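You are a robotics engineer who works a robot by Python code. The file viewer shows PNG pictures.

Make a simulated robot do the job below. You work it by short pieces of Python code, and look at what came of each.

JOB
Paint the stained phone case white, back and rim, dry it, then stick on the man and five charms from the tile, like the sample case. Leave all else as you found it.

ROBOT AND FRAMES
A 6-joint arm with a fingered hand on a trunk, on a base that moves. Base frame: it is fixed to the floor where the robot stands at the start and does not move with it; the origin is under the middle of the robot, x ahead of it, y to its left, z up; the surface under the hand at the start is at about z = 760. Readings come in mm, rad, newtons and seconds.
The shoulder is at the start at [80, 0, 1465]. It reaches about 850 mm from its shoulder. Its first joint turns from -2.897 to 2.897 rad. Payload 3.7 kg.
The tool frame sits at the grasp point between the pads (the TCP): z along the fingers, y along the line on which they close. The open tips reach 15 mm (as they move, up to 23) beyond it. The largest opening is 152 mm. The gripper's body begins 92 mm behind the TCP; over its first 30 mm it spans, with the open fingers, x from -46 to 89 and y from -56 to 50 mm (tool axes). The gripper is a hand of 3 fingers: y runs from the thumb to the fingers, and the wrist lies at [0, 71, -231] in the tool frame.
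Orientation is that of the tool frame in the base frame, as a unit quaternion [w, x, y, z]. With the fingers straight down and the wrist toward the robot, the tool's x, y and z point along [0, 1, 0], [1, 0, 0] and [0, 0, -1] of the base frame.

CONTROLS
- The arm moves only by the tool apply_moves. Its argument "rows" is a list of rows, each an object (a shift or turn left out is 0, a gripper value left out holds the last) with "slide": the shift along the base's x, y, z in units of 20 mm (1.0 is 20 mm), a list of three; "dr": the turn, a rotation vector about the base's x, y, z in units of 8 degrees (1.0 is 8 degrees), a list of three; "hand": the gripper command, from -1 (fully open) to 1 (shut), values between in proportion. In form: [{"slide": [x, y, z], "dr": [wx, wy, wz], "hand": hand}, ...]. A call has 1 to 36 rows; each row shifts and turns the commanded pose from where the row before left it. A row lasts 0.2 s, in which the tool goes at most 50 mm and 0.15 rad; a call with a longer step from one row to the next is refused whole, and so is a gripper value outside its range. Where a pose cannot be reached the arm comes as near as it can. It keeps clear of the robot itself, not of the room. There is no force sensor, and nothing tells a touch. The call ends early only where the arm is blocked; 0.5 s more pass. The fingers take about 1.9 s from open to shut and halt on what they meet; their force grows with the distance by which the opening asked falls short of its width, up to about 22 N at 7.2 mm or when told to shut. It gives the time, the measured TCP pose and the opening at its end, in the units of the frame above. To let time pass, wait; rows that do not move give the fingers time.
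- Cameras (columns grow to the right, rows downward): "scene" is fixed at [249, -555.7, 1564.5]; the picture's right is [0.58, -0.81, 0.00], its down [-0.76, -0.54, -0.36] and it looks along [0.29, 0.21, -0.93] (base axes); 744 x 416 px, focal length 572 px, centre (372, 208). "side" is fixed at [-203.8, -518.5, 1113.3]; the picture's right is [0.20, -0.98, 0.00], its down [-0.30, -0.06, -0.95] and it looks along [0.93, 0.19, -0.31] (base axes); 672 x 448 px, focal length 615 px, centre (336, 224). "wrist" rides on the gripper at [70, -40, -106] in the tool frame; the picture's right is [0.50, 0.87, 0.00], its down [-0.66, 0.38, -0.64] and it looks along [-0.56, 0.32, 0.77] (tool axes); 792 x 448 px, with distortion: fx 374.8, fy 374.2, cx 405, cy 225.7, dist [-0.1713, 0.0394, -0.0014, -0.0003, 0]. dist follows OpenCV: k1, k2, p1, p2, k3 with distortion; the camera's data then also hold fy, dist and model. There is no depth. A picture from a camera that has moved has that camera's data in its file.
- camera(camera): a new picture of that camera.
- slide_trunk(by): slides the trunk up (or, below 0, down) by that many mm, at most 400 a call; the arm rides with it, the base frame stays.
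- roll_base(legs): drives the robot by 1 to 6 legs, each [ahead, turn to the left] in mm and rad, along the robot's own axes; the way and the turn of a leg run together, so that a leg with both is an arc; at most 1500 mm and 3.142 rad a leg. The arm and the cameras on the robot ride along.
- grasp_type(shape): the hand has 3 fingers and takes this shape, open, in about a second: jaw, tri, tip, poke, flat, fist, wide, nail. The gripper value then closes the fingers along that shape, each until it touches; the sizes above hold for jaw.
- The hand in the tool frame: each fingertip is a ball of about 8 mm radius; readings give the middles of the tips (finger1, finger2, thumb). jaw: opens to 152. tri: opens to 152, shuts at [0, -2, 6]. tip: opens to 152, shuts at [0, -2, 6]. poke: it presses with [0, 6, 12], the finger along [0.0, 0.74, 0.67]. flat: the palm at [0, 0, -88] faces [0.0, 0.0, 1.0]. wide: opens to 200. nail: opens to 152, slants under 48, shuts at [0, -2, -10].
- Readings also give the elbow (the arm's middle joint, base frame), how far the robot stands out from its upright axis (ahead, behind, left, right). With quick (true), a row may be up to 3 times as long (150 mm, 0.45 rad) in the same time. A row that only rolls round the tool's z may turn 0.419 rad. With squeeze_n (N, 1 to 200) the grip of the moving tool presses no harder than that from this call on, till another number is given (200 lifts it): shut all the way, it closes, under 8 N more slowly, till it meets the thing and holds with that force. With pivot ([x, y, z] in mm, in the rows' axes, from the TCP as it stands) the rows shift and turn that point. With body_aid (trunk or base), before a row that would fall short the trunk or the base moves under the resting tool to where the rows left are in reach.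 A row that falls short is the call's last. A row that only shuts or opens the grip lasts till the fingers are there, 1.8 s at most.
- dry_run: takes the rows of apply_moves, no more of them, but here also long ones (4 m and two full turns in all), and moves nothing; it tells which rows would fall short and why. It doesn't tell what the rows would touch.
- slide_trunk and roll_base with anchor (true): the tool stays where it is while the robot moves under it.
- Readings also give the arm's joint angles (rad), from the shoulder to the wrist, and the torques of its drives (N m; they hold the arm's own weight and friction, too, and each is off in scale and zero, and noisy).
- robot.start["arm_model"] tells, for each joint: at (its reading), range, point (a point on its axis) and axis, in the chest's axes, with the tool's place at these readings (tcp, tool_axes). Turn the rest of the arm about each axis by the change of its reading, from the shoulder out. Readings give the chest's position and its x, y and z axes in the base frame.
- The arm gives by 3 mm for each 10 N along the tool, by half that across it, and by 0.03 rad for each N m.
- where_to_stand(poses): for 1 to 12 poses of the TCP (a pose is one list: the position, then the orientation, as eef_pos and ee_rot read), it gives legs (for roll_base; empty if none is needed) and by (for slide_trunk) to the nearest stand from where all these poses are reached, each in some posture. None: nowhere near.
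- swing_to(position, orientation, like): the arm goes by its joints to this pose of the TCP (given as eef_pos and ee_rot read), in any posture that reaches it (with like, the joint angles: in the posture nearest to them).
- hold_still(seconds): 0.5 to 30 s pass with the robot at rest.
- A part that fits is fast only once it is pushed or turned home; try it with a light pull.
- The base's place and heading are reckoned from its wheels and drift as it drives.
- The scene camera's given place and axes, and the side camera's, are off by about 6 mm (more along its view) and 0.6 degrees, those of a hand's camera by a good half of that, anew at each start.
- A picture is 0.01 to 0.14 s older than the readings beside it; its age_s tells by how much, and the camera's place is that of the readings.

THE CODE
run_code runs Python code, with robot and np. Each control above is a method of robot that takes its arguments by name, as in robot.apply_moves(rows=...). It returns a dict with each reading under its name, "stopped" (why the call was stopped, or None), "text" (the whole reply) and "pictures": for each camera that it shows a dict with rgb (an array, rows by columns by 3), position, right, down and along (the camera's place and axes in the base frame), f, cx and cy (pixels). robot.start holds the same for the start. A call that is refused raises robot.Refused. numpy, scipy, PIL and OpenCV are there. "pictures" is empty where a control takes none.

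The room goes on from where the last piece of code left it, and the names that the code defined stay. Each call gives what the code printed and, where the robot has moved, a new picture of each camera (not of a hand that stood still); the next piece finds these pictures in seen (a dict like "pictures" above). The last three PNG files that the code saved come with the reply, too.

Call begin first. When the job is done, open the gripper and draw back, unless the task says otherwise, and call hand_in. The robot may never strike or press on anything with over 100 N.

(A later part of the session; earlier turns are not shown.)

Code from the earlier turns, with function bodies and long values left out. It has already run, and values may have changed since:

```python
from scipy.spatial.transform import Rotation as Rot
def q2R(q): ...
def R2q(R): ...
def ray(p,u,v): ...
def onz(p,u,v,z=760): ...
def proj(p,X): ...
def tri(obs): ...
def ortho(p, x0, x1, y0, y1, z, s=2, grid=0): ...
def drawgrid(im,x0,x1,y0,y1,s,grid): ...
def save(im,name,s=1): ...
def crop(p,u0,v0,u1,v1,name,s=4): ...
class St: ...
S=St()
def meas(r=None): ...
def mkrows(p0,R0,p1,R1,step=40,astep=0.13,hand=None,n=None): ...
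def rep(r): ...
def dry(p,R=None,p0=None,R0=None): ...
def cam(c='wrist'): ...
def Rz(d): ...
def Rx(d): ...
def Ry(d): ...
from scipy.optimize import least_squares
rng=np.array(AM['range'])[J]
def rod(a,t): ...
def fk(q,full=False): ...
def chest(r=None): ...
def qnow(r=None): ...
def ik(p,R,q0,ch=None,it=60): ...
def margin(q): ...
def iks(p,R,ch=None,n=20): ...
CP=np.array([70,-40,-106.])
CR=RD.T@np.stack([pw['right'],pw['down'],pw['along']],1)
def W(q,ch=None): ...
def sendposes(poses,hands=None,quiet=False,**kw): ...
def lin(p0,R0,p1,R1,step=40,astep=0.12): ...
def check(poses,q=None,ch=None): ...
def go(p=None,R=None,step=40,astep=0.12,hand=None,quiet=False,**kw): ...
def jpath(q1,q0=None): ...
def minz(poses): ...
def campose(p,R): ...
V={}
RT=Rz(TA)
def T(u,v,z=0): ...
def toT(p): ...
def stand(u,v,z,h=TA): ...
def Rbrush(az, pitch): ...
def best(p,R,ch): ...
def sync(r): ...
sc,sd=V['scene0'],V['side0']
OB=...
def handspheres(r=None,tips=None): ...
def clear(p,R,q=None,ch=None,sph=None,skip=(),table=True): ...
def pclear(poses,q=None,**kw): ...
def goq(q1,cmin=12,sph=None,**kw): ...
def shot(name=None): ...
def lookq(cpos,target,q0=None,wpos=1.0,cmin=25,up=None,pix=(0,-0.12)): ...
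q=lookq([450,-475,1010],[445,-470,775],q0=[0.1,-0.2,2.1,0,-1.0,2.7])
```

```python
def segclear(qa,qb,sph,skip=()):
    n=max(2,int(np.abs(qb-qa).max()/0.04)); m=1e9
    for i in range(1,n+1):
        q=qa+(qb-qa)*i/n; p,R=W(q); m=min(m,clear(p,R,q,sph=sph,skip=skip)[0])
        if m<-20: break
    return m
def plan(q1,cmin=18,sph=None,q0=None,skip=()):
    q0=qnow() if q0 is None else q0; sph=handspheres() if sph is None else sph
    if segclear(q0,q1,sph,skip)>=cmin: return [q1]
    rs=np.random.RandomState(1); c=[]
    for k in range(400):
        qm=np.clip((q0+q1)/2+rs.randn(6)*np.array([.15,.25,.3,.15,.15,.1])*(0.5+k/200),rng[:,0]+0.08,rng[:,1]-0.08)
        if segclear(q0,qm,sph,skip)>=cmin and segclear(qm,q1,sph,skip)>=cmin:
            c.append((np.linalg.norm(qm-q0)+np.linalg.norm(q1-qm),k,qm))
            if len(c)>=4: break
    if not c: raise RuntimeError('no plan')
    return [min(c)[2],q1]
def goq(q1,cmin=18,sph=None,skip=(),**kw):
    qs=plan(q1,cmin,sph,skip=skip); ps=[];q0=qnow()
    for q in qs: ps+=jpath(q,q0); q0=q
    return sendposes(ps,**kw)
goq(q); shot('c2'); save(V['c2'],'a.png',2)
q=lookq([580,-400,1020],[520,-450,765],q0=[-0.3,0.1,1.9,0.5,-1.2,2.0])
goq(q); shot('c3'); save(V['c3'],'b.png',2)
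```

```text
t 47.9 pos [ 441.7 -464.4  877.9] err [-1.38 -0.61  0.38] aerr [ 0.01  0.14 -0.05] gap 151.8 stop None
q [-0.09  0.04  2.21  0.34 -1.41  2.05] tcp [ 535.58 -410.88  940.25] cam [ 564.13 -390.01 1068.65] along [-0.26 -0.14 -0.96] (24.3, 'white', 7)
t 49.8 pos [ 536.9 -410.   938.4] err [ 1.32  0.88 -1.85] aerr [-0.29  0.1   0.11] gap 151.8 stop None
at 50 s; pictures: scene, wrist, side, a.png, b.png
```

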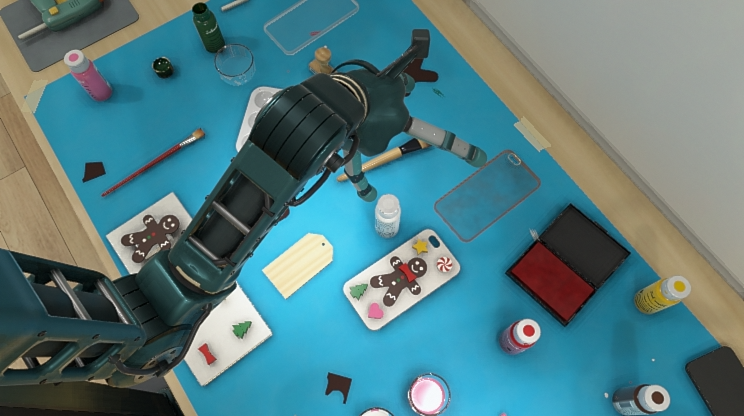

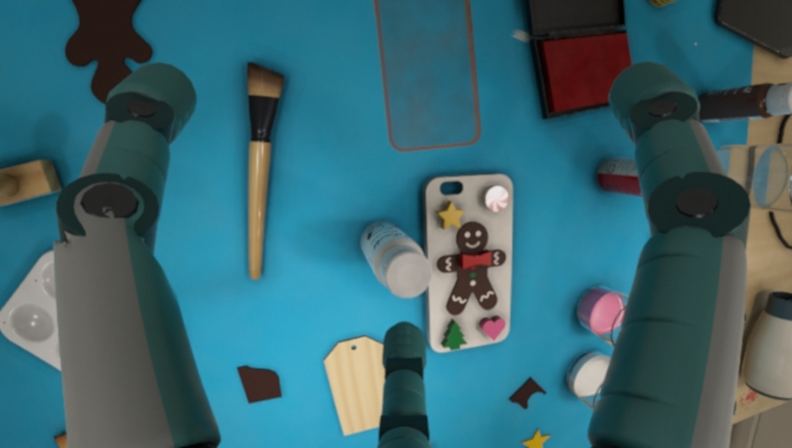

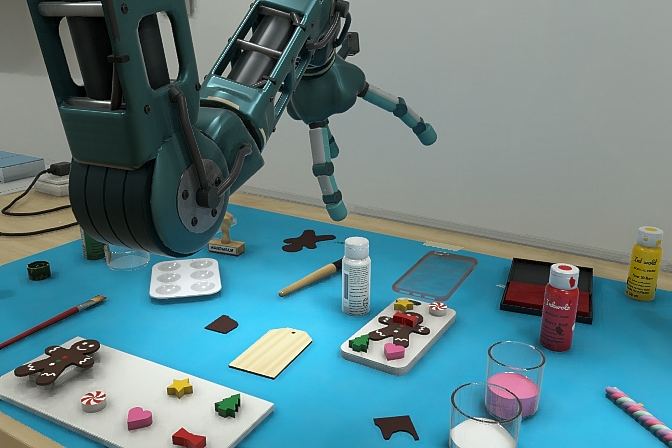

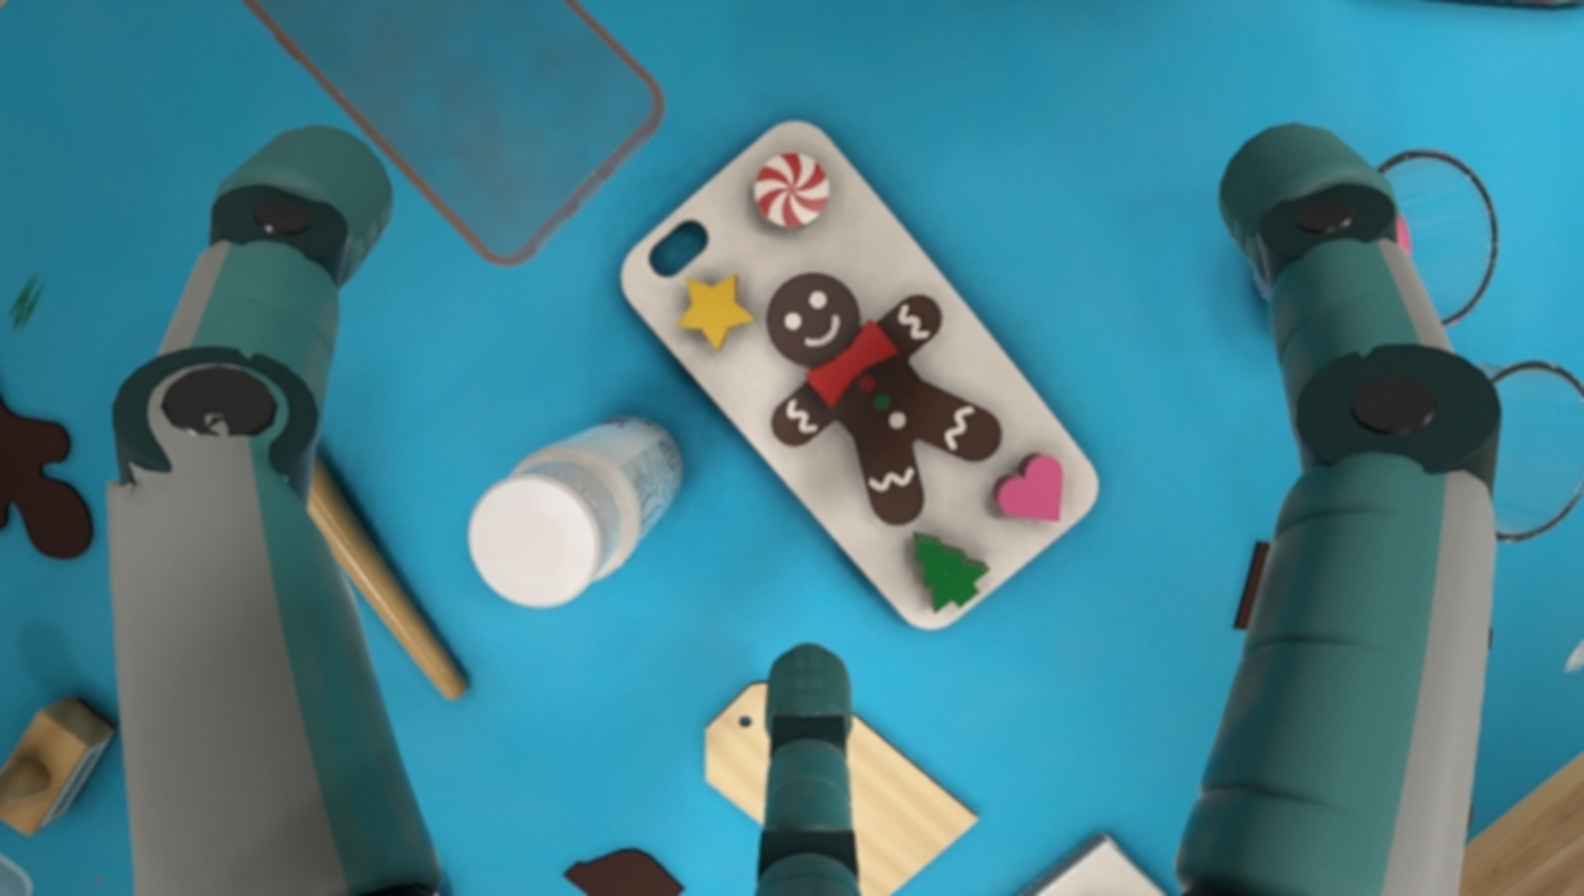

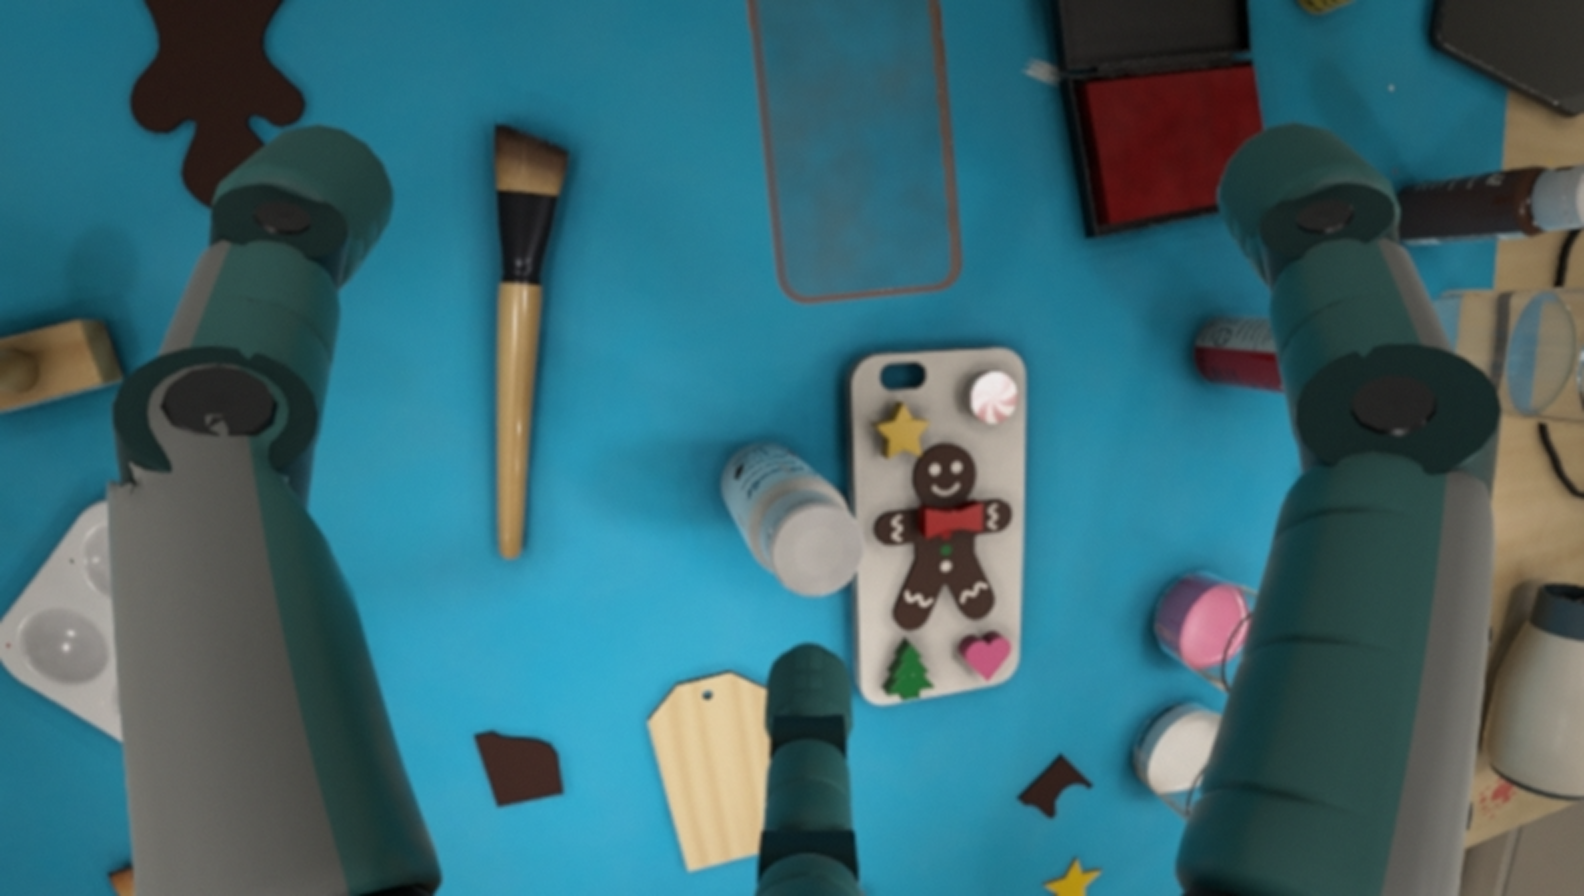

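```python
def trunk(by,**kw):
    r=robot.slide_trunk(by=by,**kw); S.last=r
    if not kw.get('anchor'): S.p,S.R=meas(r)
    print('trunk',r['chest position'],r['eef_pos'],r['stopped']); return r
trunk(60)
q=lookq([400,-540,1050],[490,-440,765],q0=[0.3,0.1,1.7,-0.3,-1.2,-2.6])
goq(q); shot('c4'); save(V['c4'],'a.png',2)
q=lookq([390,-330,1020],[490,-440,765],q0=[-0.3,0.3,1.2,-0.5,-1.6,-1.0])
goq(q); shot('c5'); save(V['c5'],'b.png',2)
```

```text
trunk [57.7, -270.8, 1393.3] [534.7, -409.5, 998.7] None
q [-0.01 -0.06  2.12 -0.51 -1.28 -2.64] tcp [ 441.13 -489.98  933.57] cam [ 400.1  -540.27 1049.86] along [ 0.32  0.42 -0.85] (42.5, 'white', 7)
t 61.4 pos [ 441.9 -490.7  935.4] err [ 0.77 -0.72  1.83] aerr [ 0.01  0.07 -0.01] gap 151.8 stop None
q [-0.78  0.14  1.39 -1.47 -1.91 -1.71] tcp [ 441.79 -373.13  904.23] cam [ 390.28 -330.52 1019.42] along [ 0.41 -0.28 -0.87] (36.0, 'white', 7)
t 63.8 pos [ 441.5 -372.2  904.6] err [-0.29  0.93  0.37] aerr [-0.33 -0.31  0.34] gap 151.8 stop None
at 64 s; pictures: scene, wrist, side, a.png, b.png
```

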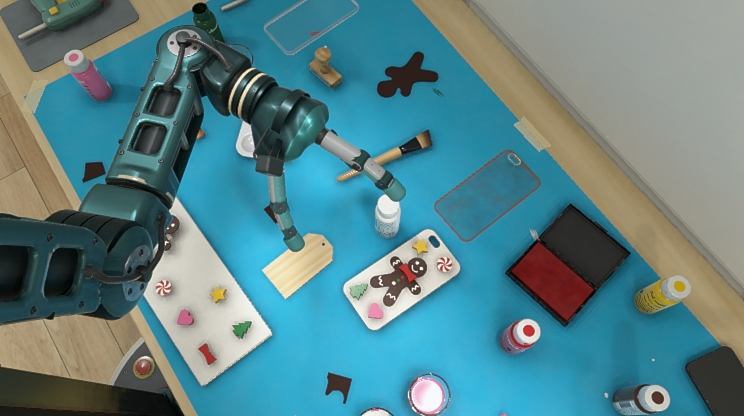

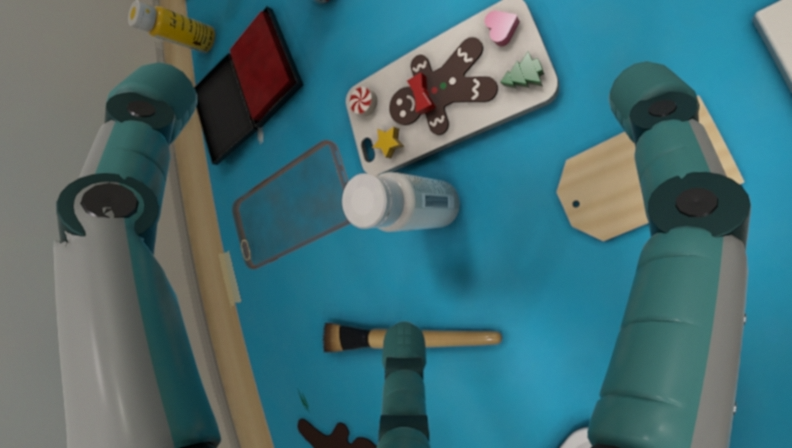

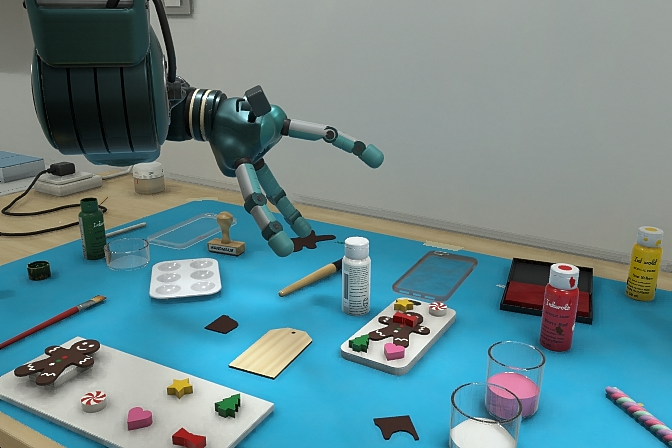

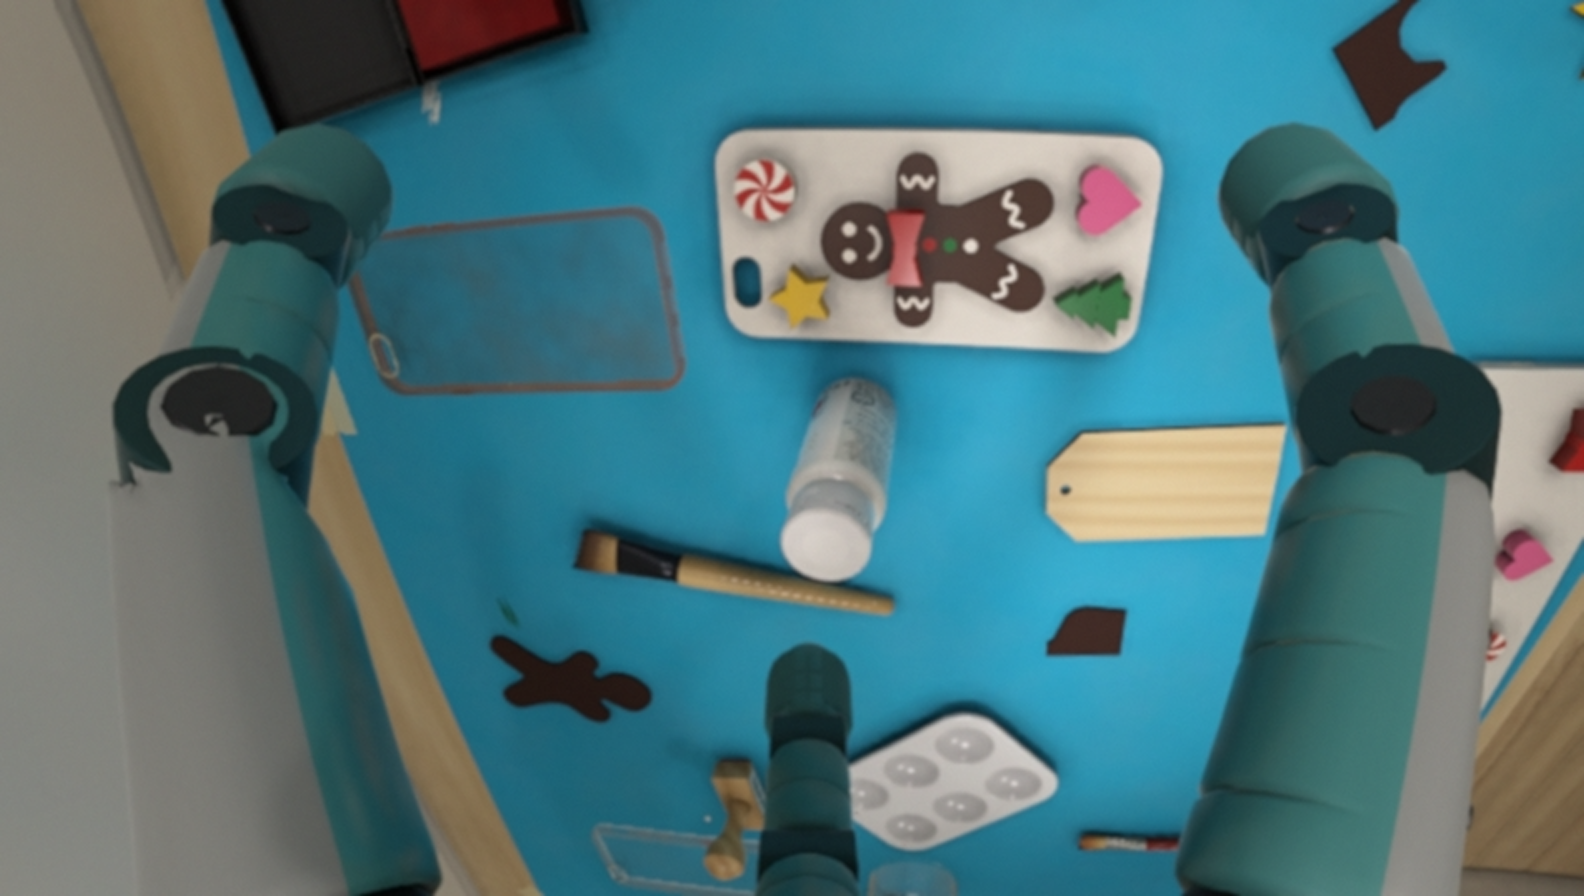

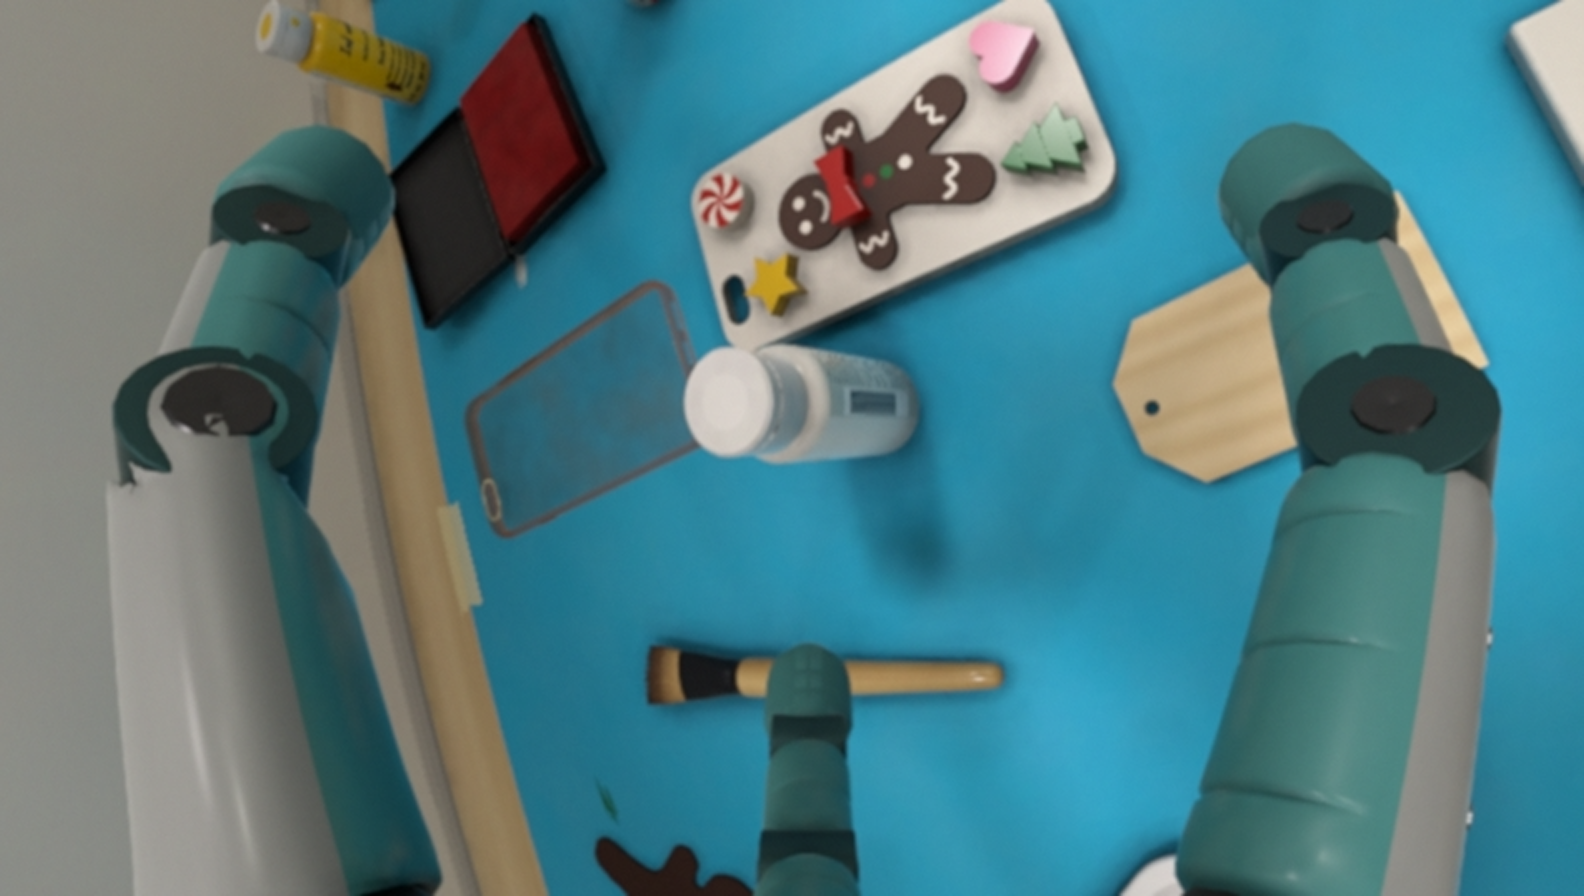

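```python
def h2(u,v): return (u/2-0.25,v/2-0.25)
def cen(p,u,v,r,dark=False):
    g=p['rgb'].astype(float).mean(2)
    for _ in range(3):
        y,x=np.mgrid[int(v-r-1):int(v+r+2),int(u-r-1):int(u+r+2)]
        m=np.hypot(x-u,y-v)<=r; a=g[y,x]*(-1 if dark else 1)
        w=np.maximum(0,a-(a[m].min()+a[m].max())/2)*m
        u,v=(w*x).sum()/w.sum(),(w*y).sum()/w.sum()
    return u,v
OBS={'candy':{'c0':(608,165),'c1':h2(1178,491),'c2':h2(791,189),'c3':h2(993,397),'c4':h2(764,189),'c5':h2(721,200),'scene0':(444,264.2),'side0':(437.5,306)},
'button':{'c2':h2(897,420),'c3':h2(946,566),'c4':h2(971,245),'c5':h2(905,162),'scene0':(394,283)},
'tag':{'c0':(467,302),'c1':h2(1131,868),'c2':h2(745,721),'c3':h2(707,695),'c4':h2(1065,490),'c5':h2(1152,408),'scene0':(323.5,244.5),'side0':(293,332.5)},
'eyeL':{'c1':h2(1176,584),'c2':h2(793,321),'c3':h2(934,469),'c4':h2(849,256),'c5':h2(805,227)},
'eyeR':{'c1':h2(1195,567),'c2':h2(818,299),'c3':h2(956,467),'c4':h2(849,230),'c5':h2(799,204)},
'hole':{'c1':h2(681,291),'c4':h2(384,356),'c5':h2(491,499),'scene0':h2(1029,319),'side0':h2(884,506)},
'btop':{'c0':(554,259),'c1':h2(1103,832),'c2':h2(534,541),'c3':h2(816,553),'c4':h2(826,548),'c5':h2(728,402),'scene0':h2(777,408),'side0':h2(714,482)},
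'btip':{'c0':(375,38),'c1':h2(640,631),'c3':h2(497,125),'c4':h2(575,568),'c5':h2(648,703),'scene0':h2(858,260)},
'bend':{'c0':(384.5,252),'c1':h2(906,882),'c2':h2(462,696),'c3':h2(510,559),'c4':h2(894,607),'c5':h2(1004,676),'scene0':h2(675,360),'side0':h2(560,588)},
'scrap':{'c2':h2(566,874),'c3':h2(475,735),'c4':h2(1047,655),'scene0':h2(568,389)},
'scrap2':{'c3':h2(1060,755),'c4':h2(1333,49),'scene0':h2(703,757),'side0':h2(820,831)},
'tilec':{'c0':(523,377),'c2':h2(1105,837),'c5':h2(1511,27),'scene0':h2(543,668),'side0':h2(548,806)},
'redtop':{'scene0':h2(1057,661),'side0':h2(1130,536),'c1':h2(1575,156)},
}
for n,d in [('button',False),('tag',True),('eyeL',False),('eyeR',False)]:
    for k,uv in OBS[n].items(): OBS[n][k]=cen(V[k],*uv,3.5 if k[0]=='c' else 2.5,d)
def withC(p,pos,C):
    o=dict(p); o['position']=pos; o['right'],o['down'],o['along']=C[:,0],C[:,1],C[:,2]; return o
def getC(p): return np.stack([p['right'],p['down'],p['along']],1)
def rv(x): return Rot.from_rotvec(x).as_matrix()
def wcorr(p,x,d=np.zeros(6)):
    C=getC(p); TR=C@CR.T
    return withC(p,np.array(p['position'])+TR@x[:3]+d[:3],rv(d[3:])@TR@rv(x[3:6])@CR)
def fcorr(p,x): return withC(p,np.array(p['position'])+x[:3],rv(x[3:])@getC(p))
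def bundle(OBS):
    names=list(OBS); vs=sorted({k for o in OBS.values() for k in o if not k.startswith('s')})
    X0=np.array([tri([(V[k],*uv) for k,uv in OBS[n].items()])[0] for n in names])
    def cams(x):
        c={k:wcorr(V[k],x[:6],x[18+6*i:24+6*i]) for i,k in enumerate(vs)}
        c['scene0']=fcorr(V['scene0'],x[6:12]); c['side0']=fcorr(V['side0'],x[12:18]); return c
    n0=18+6*len(vs)
    def f(x):
        c=cams(x); X=x[n0:].reshape(-1,3); r=[]
        for i,n in enumerate(names):
            sg=0.35 if n in('button','tag','eyeL','eyeR','candy') else 0.9
            for k,uv in OBS[n].items(): r+=list((proj(c[k],X[i])[0]-uv)/sg)
        r+=list(x[:3]/3)+list(x[3:6]/0.006)+list(x[6:9]/8)+list(x[9:12]/0.012)+list(x[12:15]/8)+list(x[15:18]/0.012)
        d=x[18:n0].reshape(-1,6); r+=list((d/np.array([.5,.5,.5,.002,.002,.002])).ravel())
        return np.array(r)
    s=least_squares(f,np.r_[np.zeros(n0),X0.ravel()],loss='soft_l1',x_scale='jac')
    cov=np.linalg.inv(s.jac.T@s.jac); sd=np.sqrt(np.diag(cov))
    x=s.x; print('he',x[:3],np.degrees(x[3:6]),'sd',sd[:3],np.degrees(sd[3:6])); print('scene',x[6:9],np.degrees(x[9:12]),'side',x[12:15],np.degrees(x[15:18]))
    for i,k in enumerate(vs): print(k,x[18+6*i:21+6*i],np.degrees(x[21+6*i:24+6*i]))
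    c=cams(x); X=x[n0:].reshape(-1,3)
    for i,n in enumerate(names): print(n,X[i],sd[n0+3*i:n0+3*i+3],np.round([np.linalg.norm(proj(c[k],X[i])[0]-uv) for k,uv in OBS[n].items()],1))
    return x,c,dict(zip(names,X))
BX,BC,BP=bundle(OBS)
```

```text
he [-0.1   0.89  4.78] [-0.05  0.01  0.09] sd [0.94 0.89 1.76] [0.13 0.15 0.19]
scene [-9.79 -3.17  3.82] [ 0.19  0.2  -0.35] side [-15.85  -4.19  -1.74] [-0.14  0.25 -0.72]
c0 [ 0.03 -0.08  0.17] [-0.13 -0.01 -0.12]
c1 [-0.13  0.03 -0.19] [0.04 0.03 0.08]
c2 [-0.28 -0.06  0.25] [-0.02  0.06 -0.01]
c3 [ 0.29  0.23 -0.06] [ 0.1  -0.07  0.03]
c4 [0.54 0.18 0.14] [ 0.06 -0.1   0.02]
c5 [-0.26 -0.29 -0.35] [-0.03  0.08 -0.04]
candy [ 476.41 -513.91  777.34] [0.68 0.88 1.57] [0.3 0.3 0.2 0.1 0.3 0.1 0.3 0.3]
button [ 413.53 -468.91  772.4 ] [0.72 0.86 1.56] [0.2 0.1 0.1 0.1 0.1]
tag [ 404.39 -349.56  763.13] [0.75 0.87 1.63] [0.3 0.1 0.2 0.2 0.2 0.1 0.1 0.3]
eyeL [ 457.15 -479.8   772.44] [0.65 0.84 1.57] [0.1 0.  0.  0.1 0.1]
eyeR [ 453.67 -489.24  772.32] [0.67 0.85 1.57] [0.1 0.1 0.1 0.1 0. ]
hole [ 682.37 -511.76  769.64] [1.3  1.12 2.1 ] [0.1 0.3 0.1 0.2 0.6]
btop [ 480.98 -410.98  853.74] [0.63 0.79 1.57] [0.9 0.6 1.2 1.3 1.4 0.1 0.4 0.5]
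btip [ 649.32 -374.46  770.54] [0.91 0.98 1.93] [0.6 0.6 0.3 0.3 0.6 0.7]
bend [ 498.13 -305.85  765.51] [0.75 0.99 1.8 ] [0.9 0.5 0.7 0.6 0.5 1.4 0.7 0.4]
scrap [ 433.39 -251.99  761.54] [0.99 1.52 2.34] [0.4 0.5 0.6 0.5]
scrap2 [ 273.65 -495.54  760.43] [1.31 1.2  1.84] [0.8 0.2 0.1 1.3]
tilec [ 258.91 -369.47  765.83] [1.41 1.15 1.94] [0.4 0.8 0.3 0.9 1.1]
redtop [ 440.19 -648.63  855.14] [1.42 1.41 1.89] [1.  1.  0.3]
at 64 s; pictures: none, as the robot has not moved
```

```python
HE=BX[:6].copy()
def wc(p): return wcorr(p,HE)
def scn(p): return fcorr(p,BX[6:12])
def sid(p): return fcorr(p,BX[12:18])
save(np.hstack([ortho(BC['c1'],520,720,-580,-420,770,5,20),ortho(BC['c2'],340,540,-550,-390,770,5,20)]),'o.png')
q=lookq([290,-230,960],[250,-240,770],q0=[-0.3,-0.5,1.9,-0.3,-1.2,-2.5],cmin=22)
goq(q); shot('t1'); save(V['t1'],'a.png',2)
```

```text
q [-1.84 -0.47  2.02 -0.87 -1.58 -2.19] tcp [ 257.54 -229.93  831.51] cam [ 293.93 -229.73  959.62] along [-0.31  0.03 -0.95] (21.9, 'table', 7)
t 67.4 pos [ 258.7 -232.9  833.5] err [ 1.16 -2.97  1.99] aerr [-0.31 -0.09  0.25] gap 151.8 stop None
at 67 s; pictures: scene, wrist, side, o.png, a.png
```

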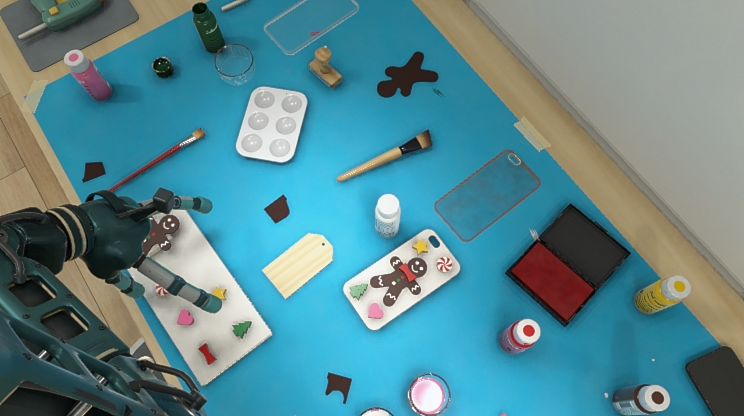

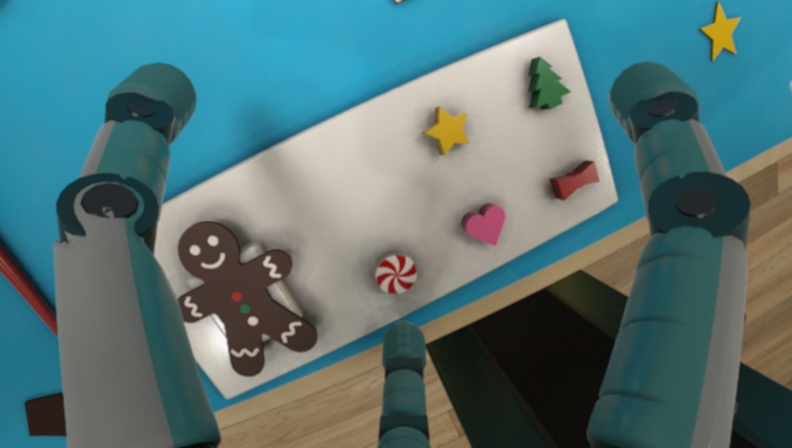

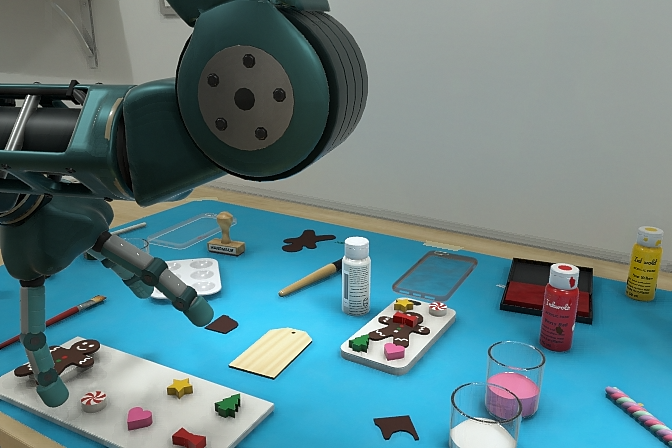

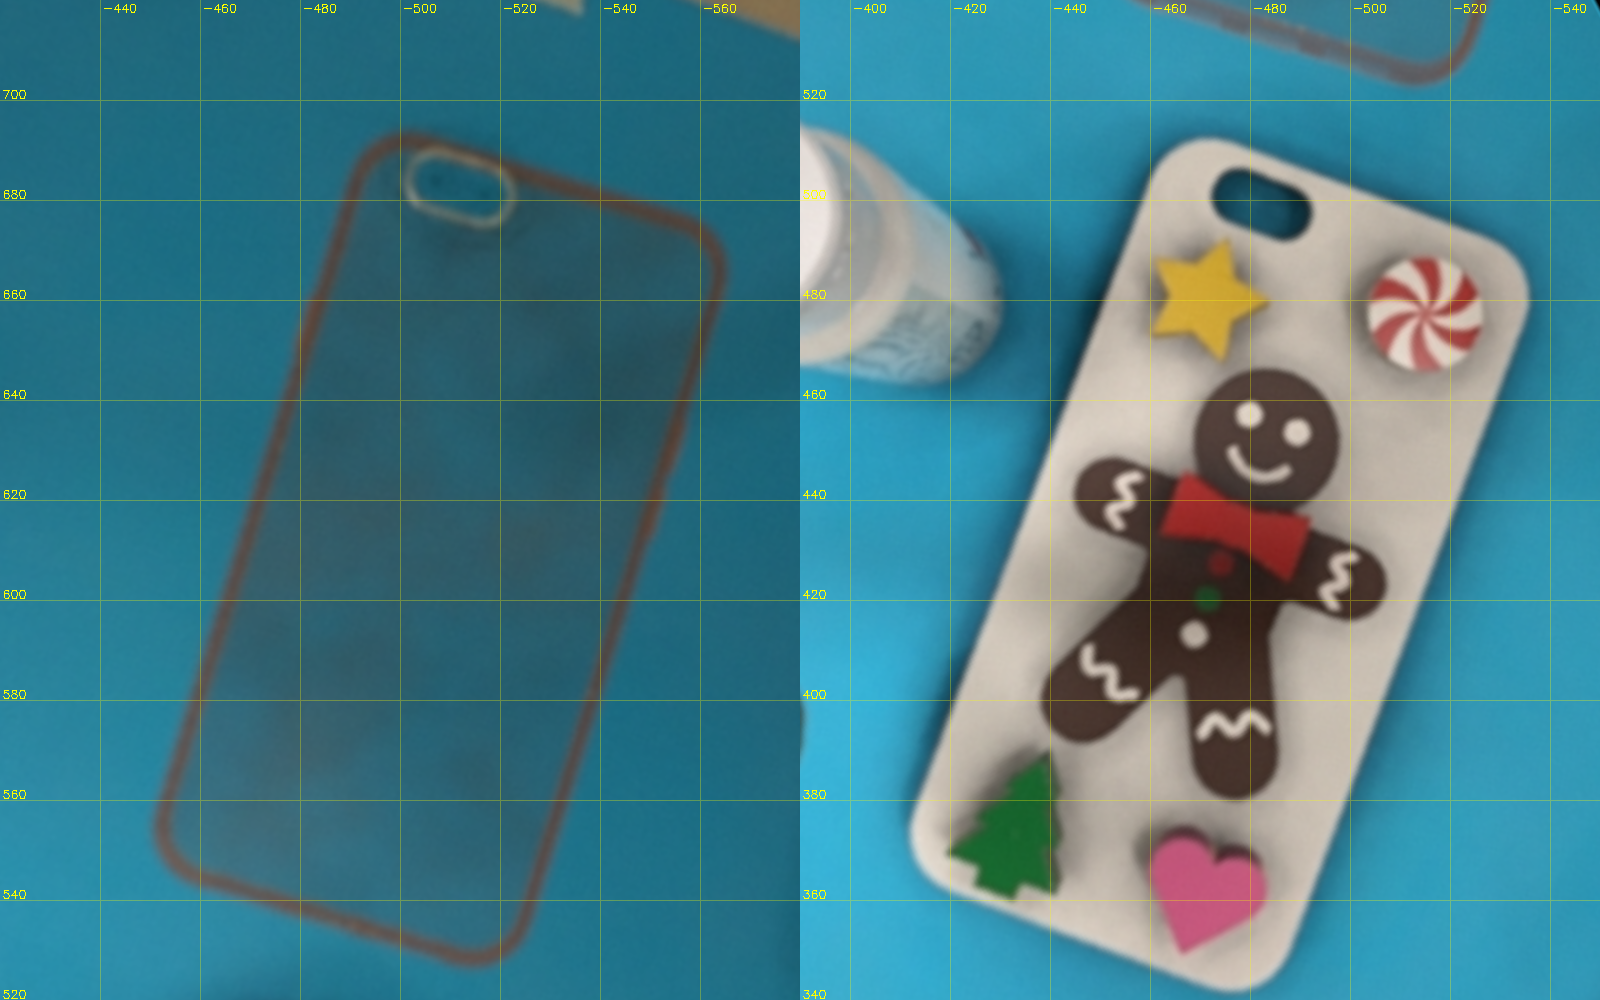

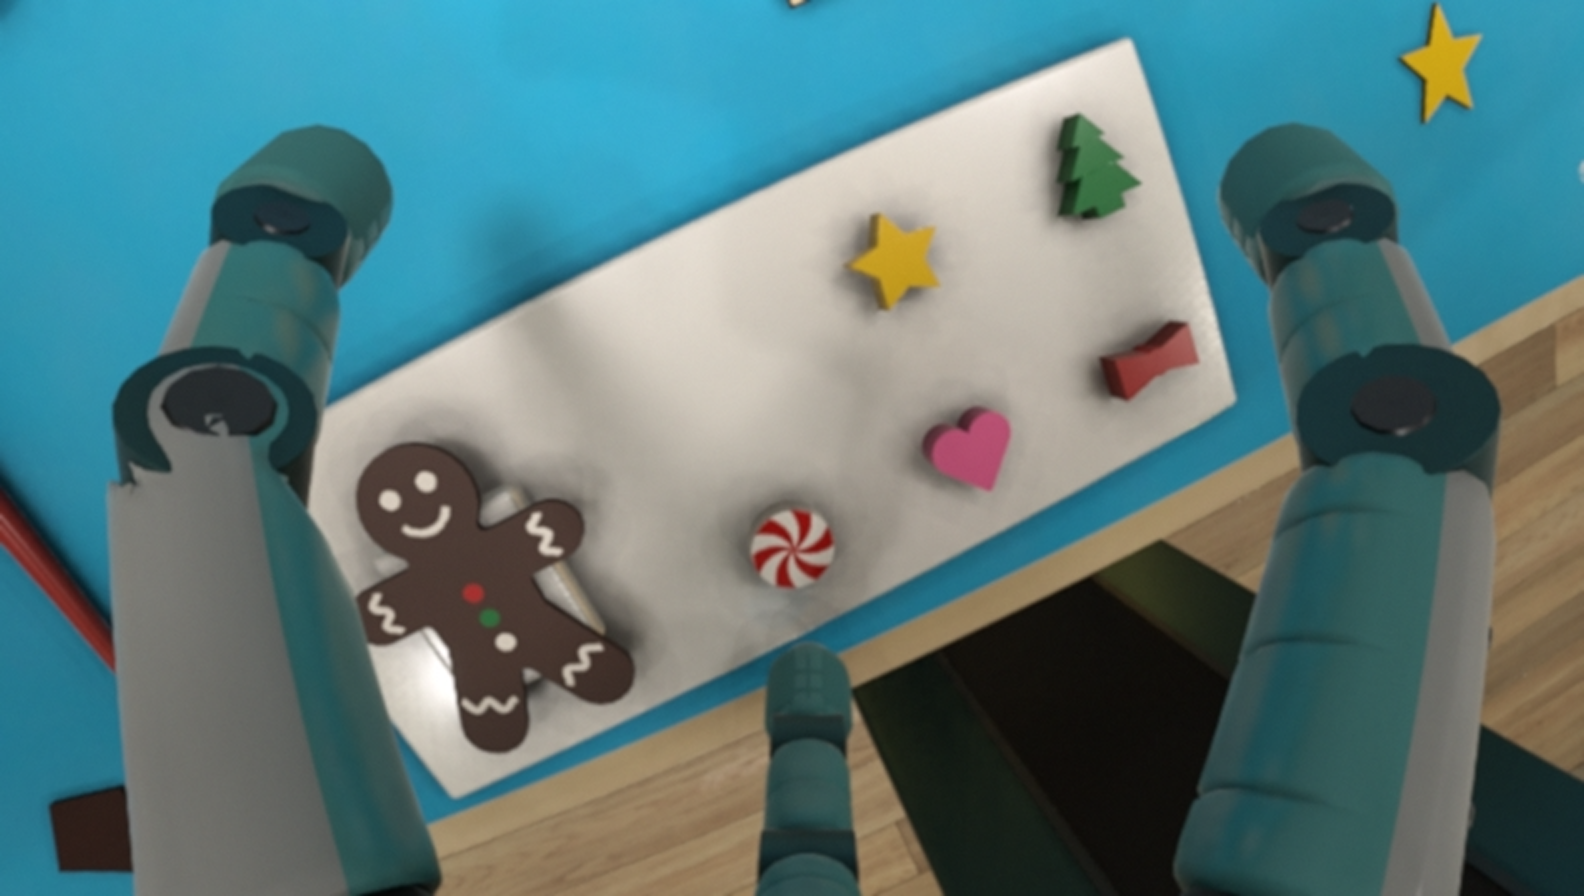

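```python
crop(V['side0'],0,320,290,448,'s.png',5)
q=lookq([330,-290,900],[270,-140,772],q0=[-0.3,-0.4,1.7,-0.0,-1.0,-2.9],cmin=22)
q2=lookq([400,-210,890],[270,-140,772],q0=[-0.5,-0.2,1.7,0.3,-1.5,2.6],cmin=22)
```

```text
q [-0.65 -0.61  2.11  0.12 -0.74 -2.79] tcp [ 288.03 -188.87  824.84] cam [ 330.6  -290.44  899.72] along [-0.34  0.78 -0.52] (25.2, 'table', 0)
q [-0.65 -0.35  1.97  0.47 -1.14  2.84] tcp [ 303.66 -158.33  814.48] cam [ 400.67 -209.91  889.76] along [-0.76  0.39 -0.52] (22.0, 'table', 0)
at 67 s; pictures: s.png
```

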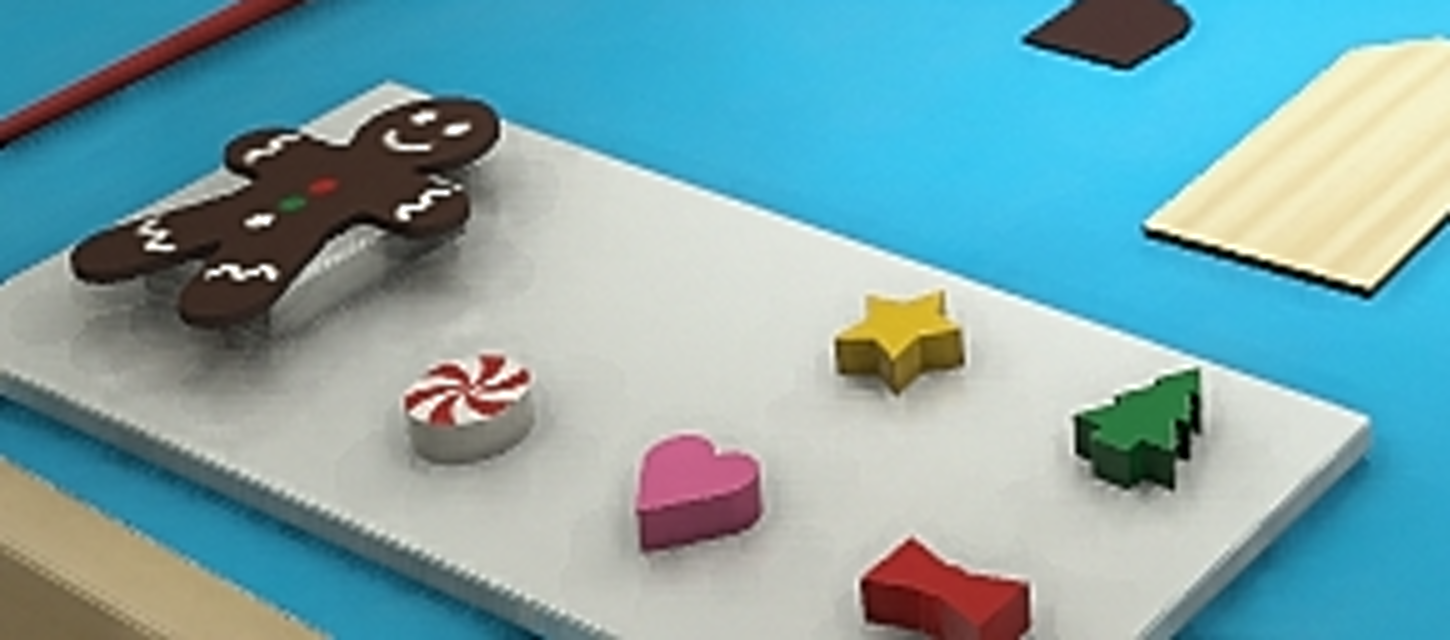

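```python
for k in list(OB):
    x,y,r,t=OB[k]; OB[k]=(x-10,y-7,r,t-4)
OB.update({'man':(268,-135,50,782),'ch1':(235,-245,55,775),'ch2':(220,-320,50,775)})
q=lookq([335,-300,915],[268,-140,772],q0=[-0.65,-0.6,2.1,0.1,-0.75,-2.79],cmin=24)
goq(q,cmin=8); shot('t2'); save(V['t2'],'a.png',2)
```

```text
q [-0.6  -0.6   2.17  0.11 -0.85 -2.82] tcp [ 292.03 -200.27  837.66] cam [ 334.85 -299.87  915.01] along [-0.34  0.77 -0.54] (26.5, 'ch1', 0)
t: 69.3
eef_pos: [251.5, -210.5, 814.2]
ee_rot: [0.032, 0.76, -0.643, -0.09]
finger_gap: 151.8
shape: jaw
fingertips: [[72.9, 42.1, 5.8], [-73.1, 42.1, 5.5], [0.1, -83.6, 5.5]]
joint angles: [-0.934, -0.562, 0.0, 2.131, -0.154, -1.052, -2.651]
joint torques: [0.01, -1.17, -0.04, 5.41, -0.19, 0.52, -0.02]
elbow: [6.3, -380.6, 1086.1]
out of reach, approached as far as the arm can: row 8 (row 8: the arm would meet the robot's body; short by 6.0 mm and 0.052 rad)
joints allow a turn about the tool's z of: [1.396, 0.0]
trunk travel left (down, up): [-755.0, 85.0]
robot x, y, heading: [55.1, -268.8, -0.355]
stands out: [280.0, 268.0, 304.0, 304.0]
chest position: [57.9, -269.8, 1393.9]
chest axes: [[0.9381, -0.3464, 0.0002], [0.3464, 0.9381, 0.0], [-0.0002, 0.0, 1.0]]
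Traceback (most recent call last):
  File "code23", line 6, in <module>
    goq(q,cmin=8); shot('t2'); save(V['t2'],'a.png',2)
    ~~~^^^^^^^^^^
  File "code18", line 22, in goq
    return sendposes(ps,**kw)
  File "code4", line 15, in sendposes
    print(r['text']); S.p,S.R=meas(r); raise RuntimeError('stopped')
                                       ^^^^^^^^^^^^^^^^^^^^^^^^^^^^^
RuntimeError: stopped
at 69 s; pictures: scene, wrist, side
```

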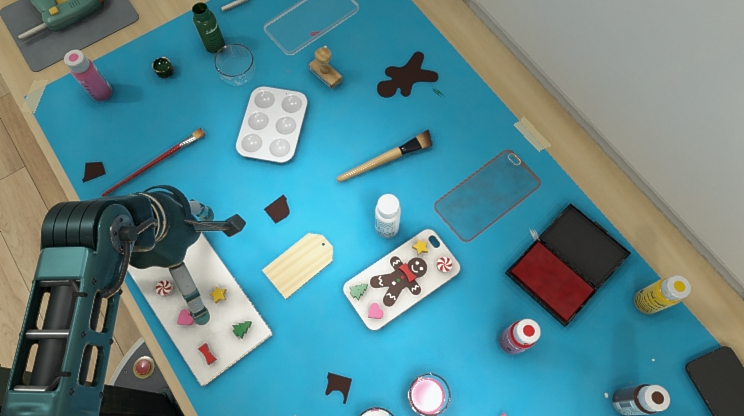

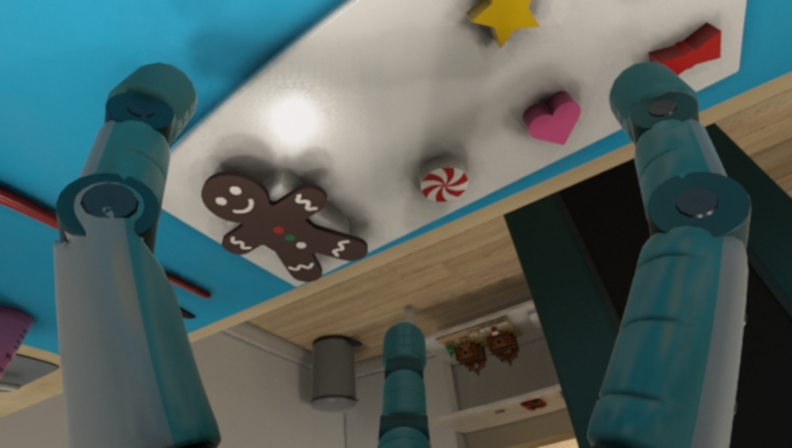

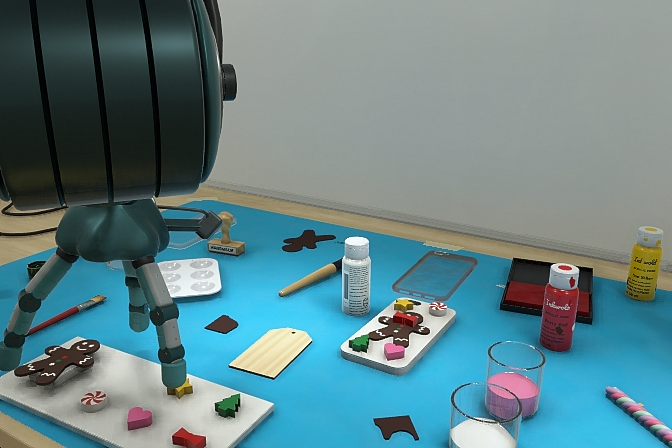

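```python
shot('t2'); crop(V['t2'],180,120,500,300,'a.png',4)
_clear0=clear
def mastc(q):
    _,_,P,A=fk(q,True); o=[]
    for c,r in [(P[2],80),(P[4],66),((P[2]+P[4])/2,62)]:
        o.append(np.hypot(max(0,c[0]+65),max(0,abs(c[1])-80))-r)
    return min(o)
def clear(p,R,q=None,ch=None,sph=None,skip=(),table=True):
    c=_clear0(p,R,q,ch,sph,skip,table)
    if q is not None and 'mast' not in skip: c=min(c,(round(float(mastc(q))+10,1),'mast',0))
    return c
def sendposes(poses,hands=None,quiet=False,**kw):
    rows=[];p0,R0=S.p,S.R
    for i,(p,R) in enumerate(poses):
        rows+=mkrows(p0,R0,p,R,48,0.145,None if hands is None else hands[i]); p0,R0=np.array(p,float),R
    for i in range(0,len(rows),36):
        d=robot.dry_run(rows=rows[i:i+36])['text']
        if 'fall short' in d:
            if i: S.p,S.R=meas()
            raise RuntimeError('dry: '+d)
        r=robot.apply_moves(rows=rows[i:i+36],**kw); S.last=r
        if r['stopped'] or 'out of reach' in r['text']:
            print(r['text']); S.p,S.R=meas(r); raise RuntimeError('stopped')
    S.p,S.R=p0.copy(),R0.copy()
    if not quiet: rep(r)
    return r
print(mastc(qnow()))
go(S.p+[40,0,30]); go(S.p+[70,-10,70]); print(qnow())
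def grip(h,n=1,**kw):
    r=robot.apply_moves(rows=[{'hand':float(h)}]*n,**kw); S.last=r; S.hand=h
    print(h,'gap',r['finger_gap'],r['fingertips'],r['eef_pos']); return r
def shape(s):
    r=robot.grasp_type(shape=s); S.last=r; print(s,r['finger_gap'],r['fingertips']); return r
print(S.p)
for sh in ['nail','tip','tri','jaw']:
    shape(sh)
    for h in [0.3,0.5,0.7,0.85,1.0]: grip(h)
```

```text
-10.994863388743582
Traceback (most recent call last):
  File "code24", line 29, in <module>
    go(S.p+[40,0,30]); go(S.p+[70,-10,70]); print(qnow())
    ~~^^^^^^^^^^^^^^^
  File "code4", line 36, in go
    return sendposes(poses,None if hand is None else [hand]*len(poses),quiet,**kw)
  File "code24", line 21, in sendposes
    raise RuntimeError('dry: '+d)
RuntimeError: dry: would fall short: row 1, 2 (row 1: the arm would meet the robot's body; short by 25.0 mm and 0.0 rad; the last pose is in reach with the trunk moved by 50.0 mm; with body_aid the robot looks for a place from which the rows are in reach)
fingertips at the last pose, as now bent (base frame): [[262.0, -289.0, 838.0], [239.0, -146.0, 852.0], [373.0, -195.0, 824.0]]
at 69 s; pictures: scene, wrist, side, a.png
```

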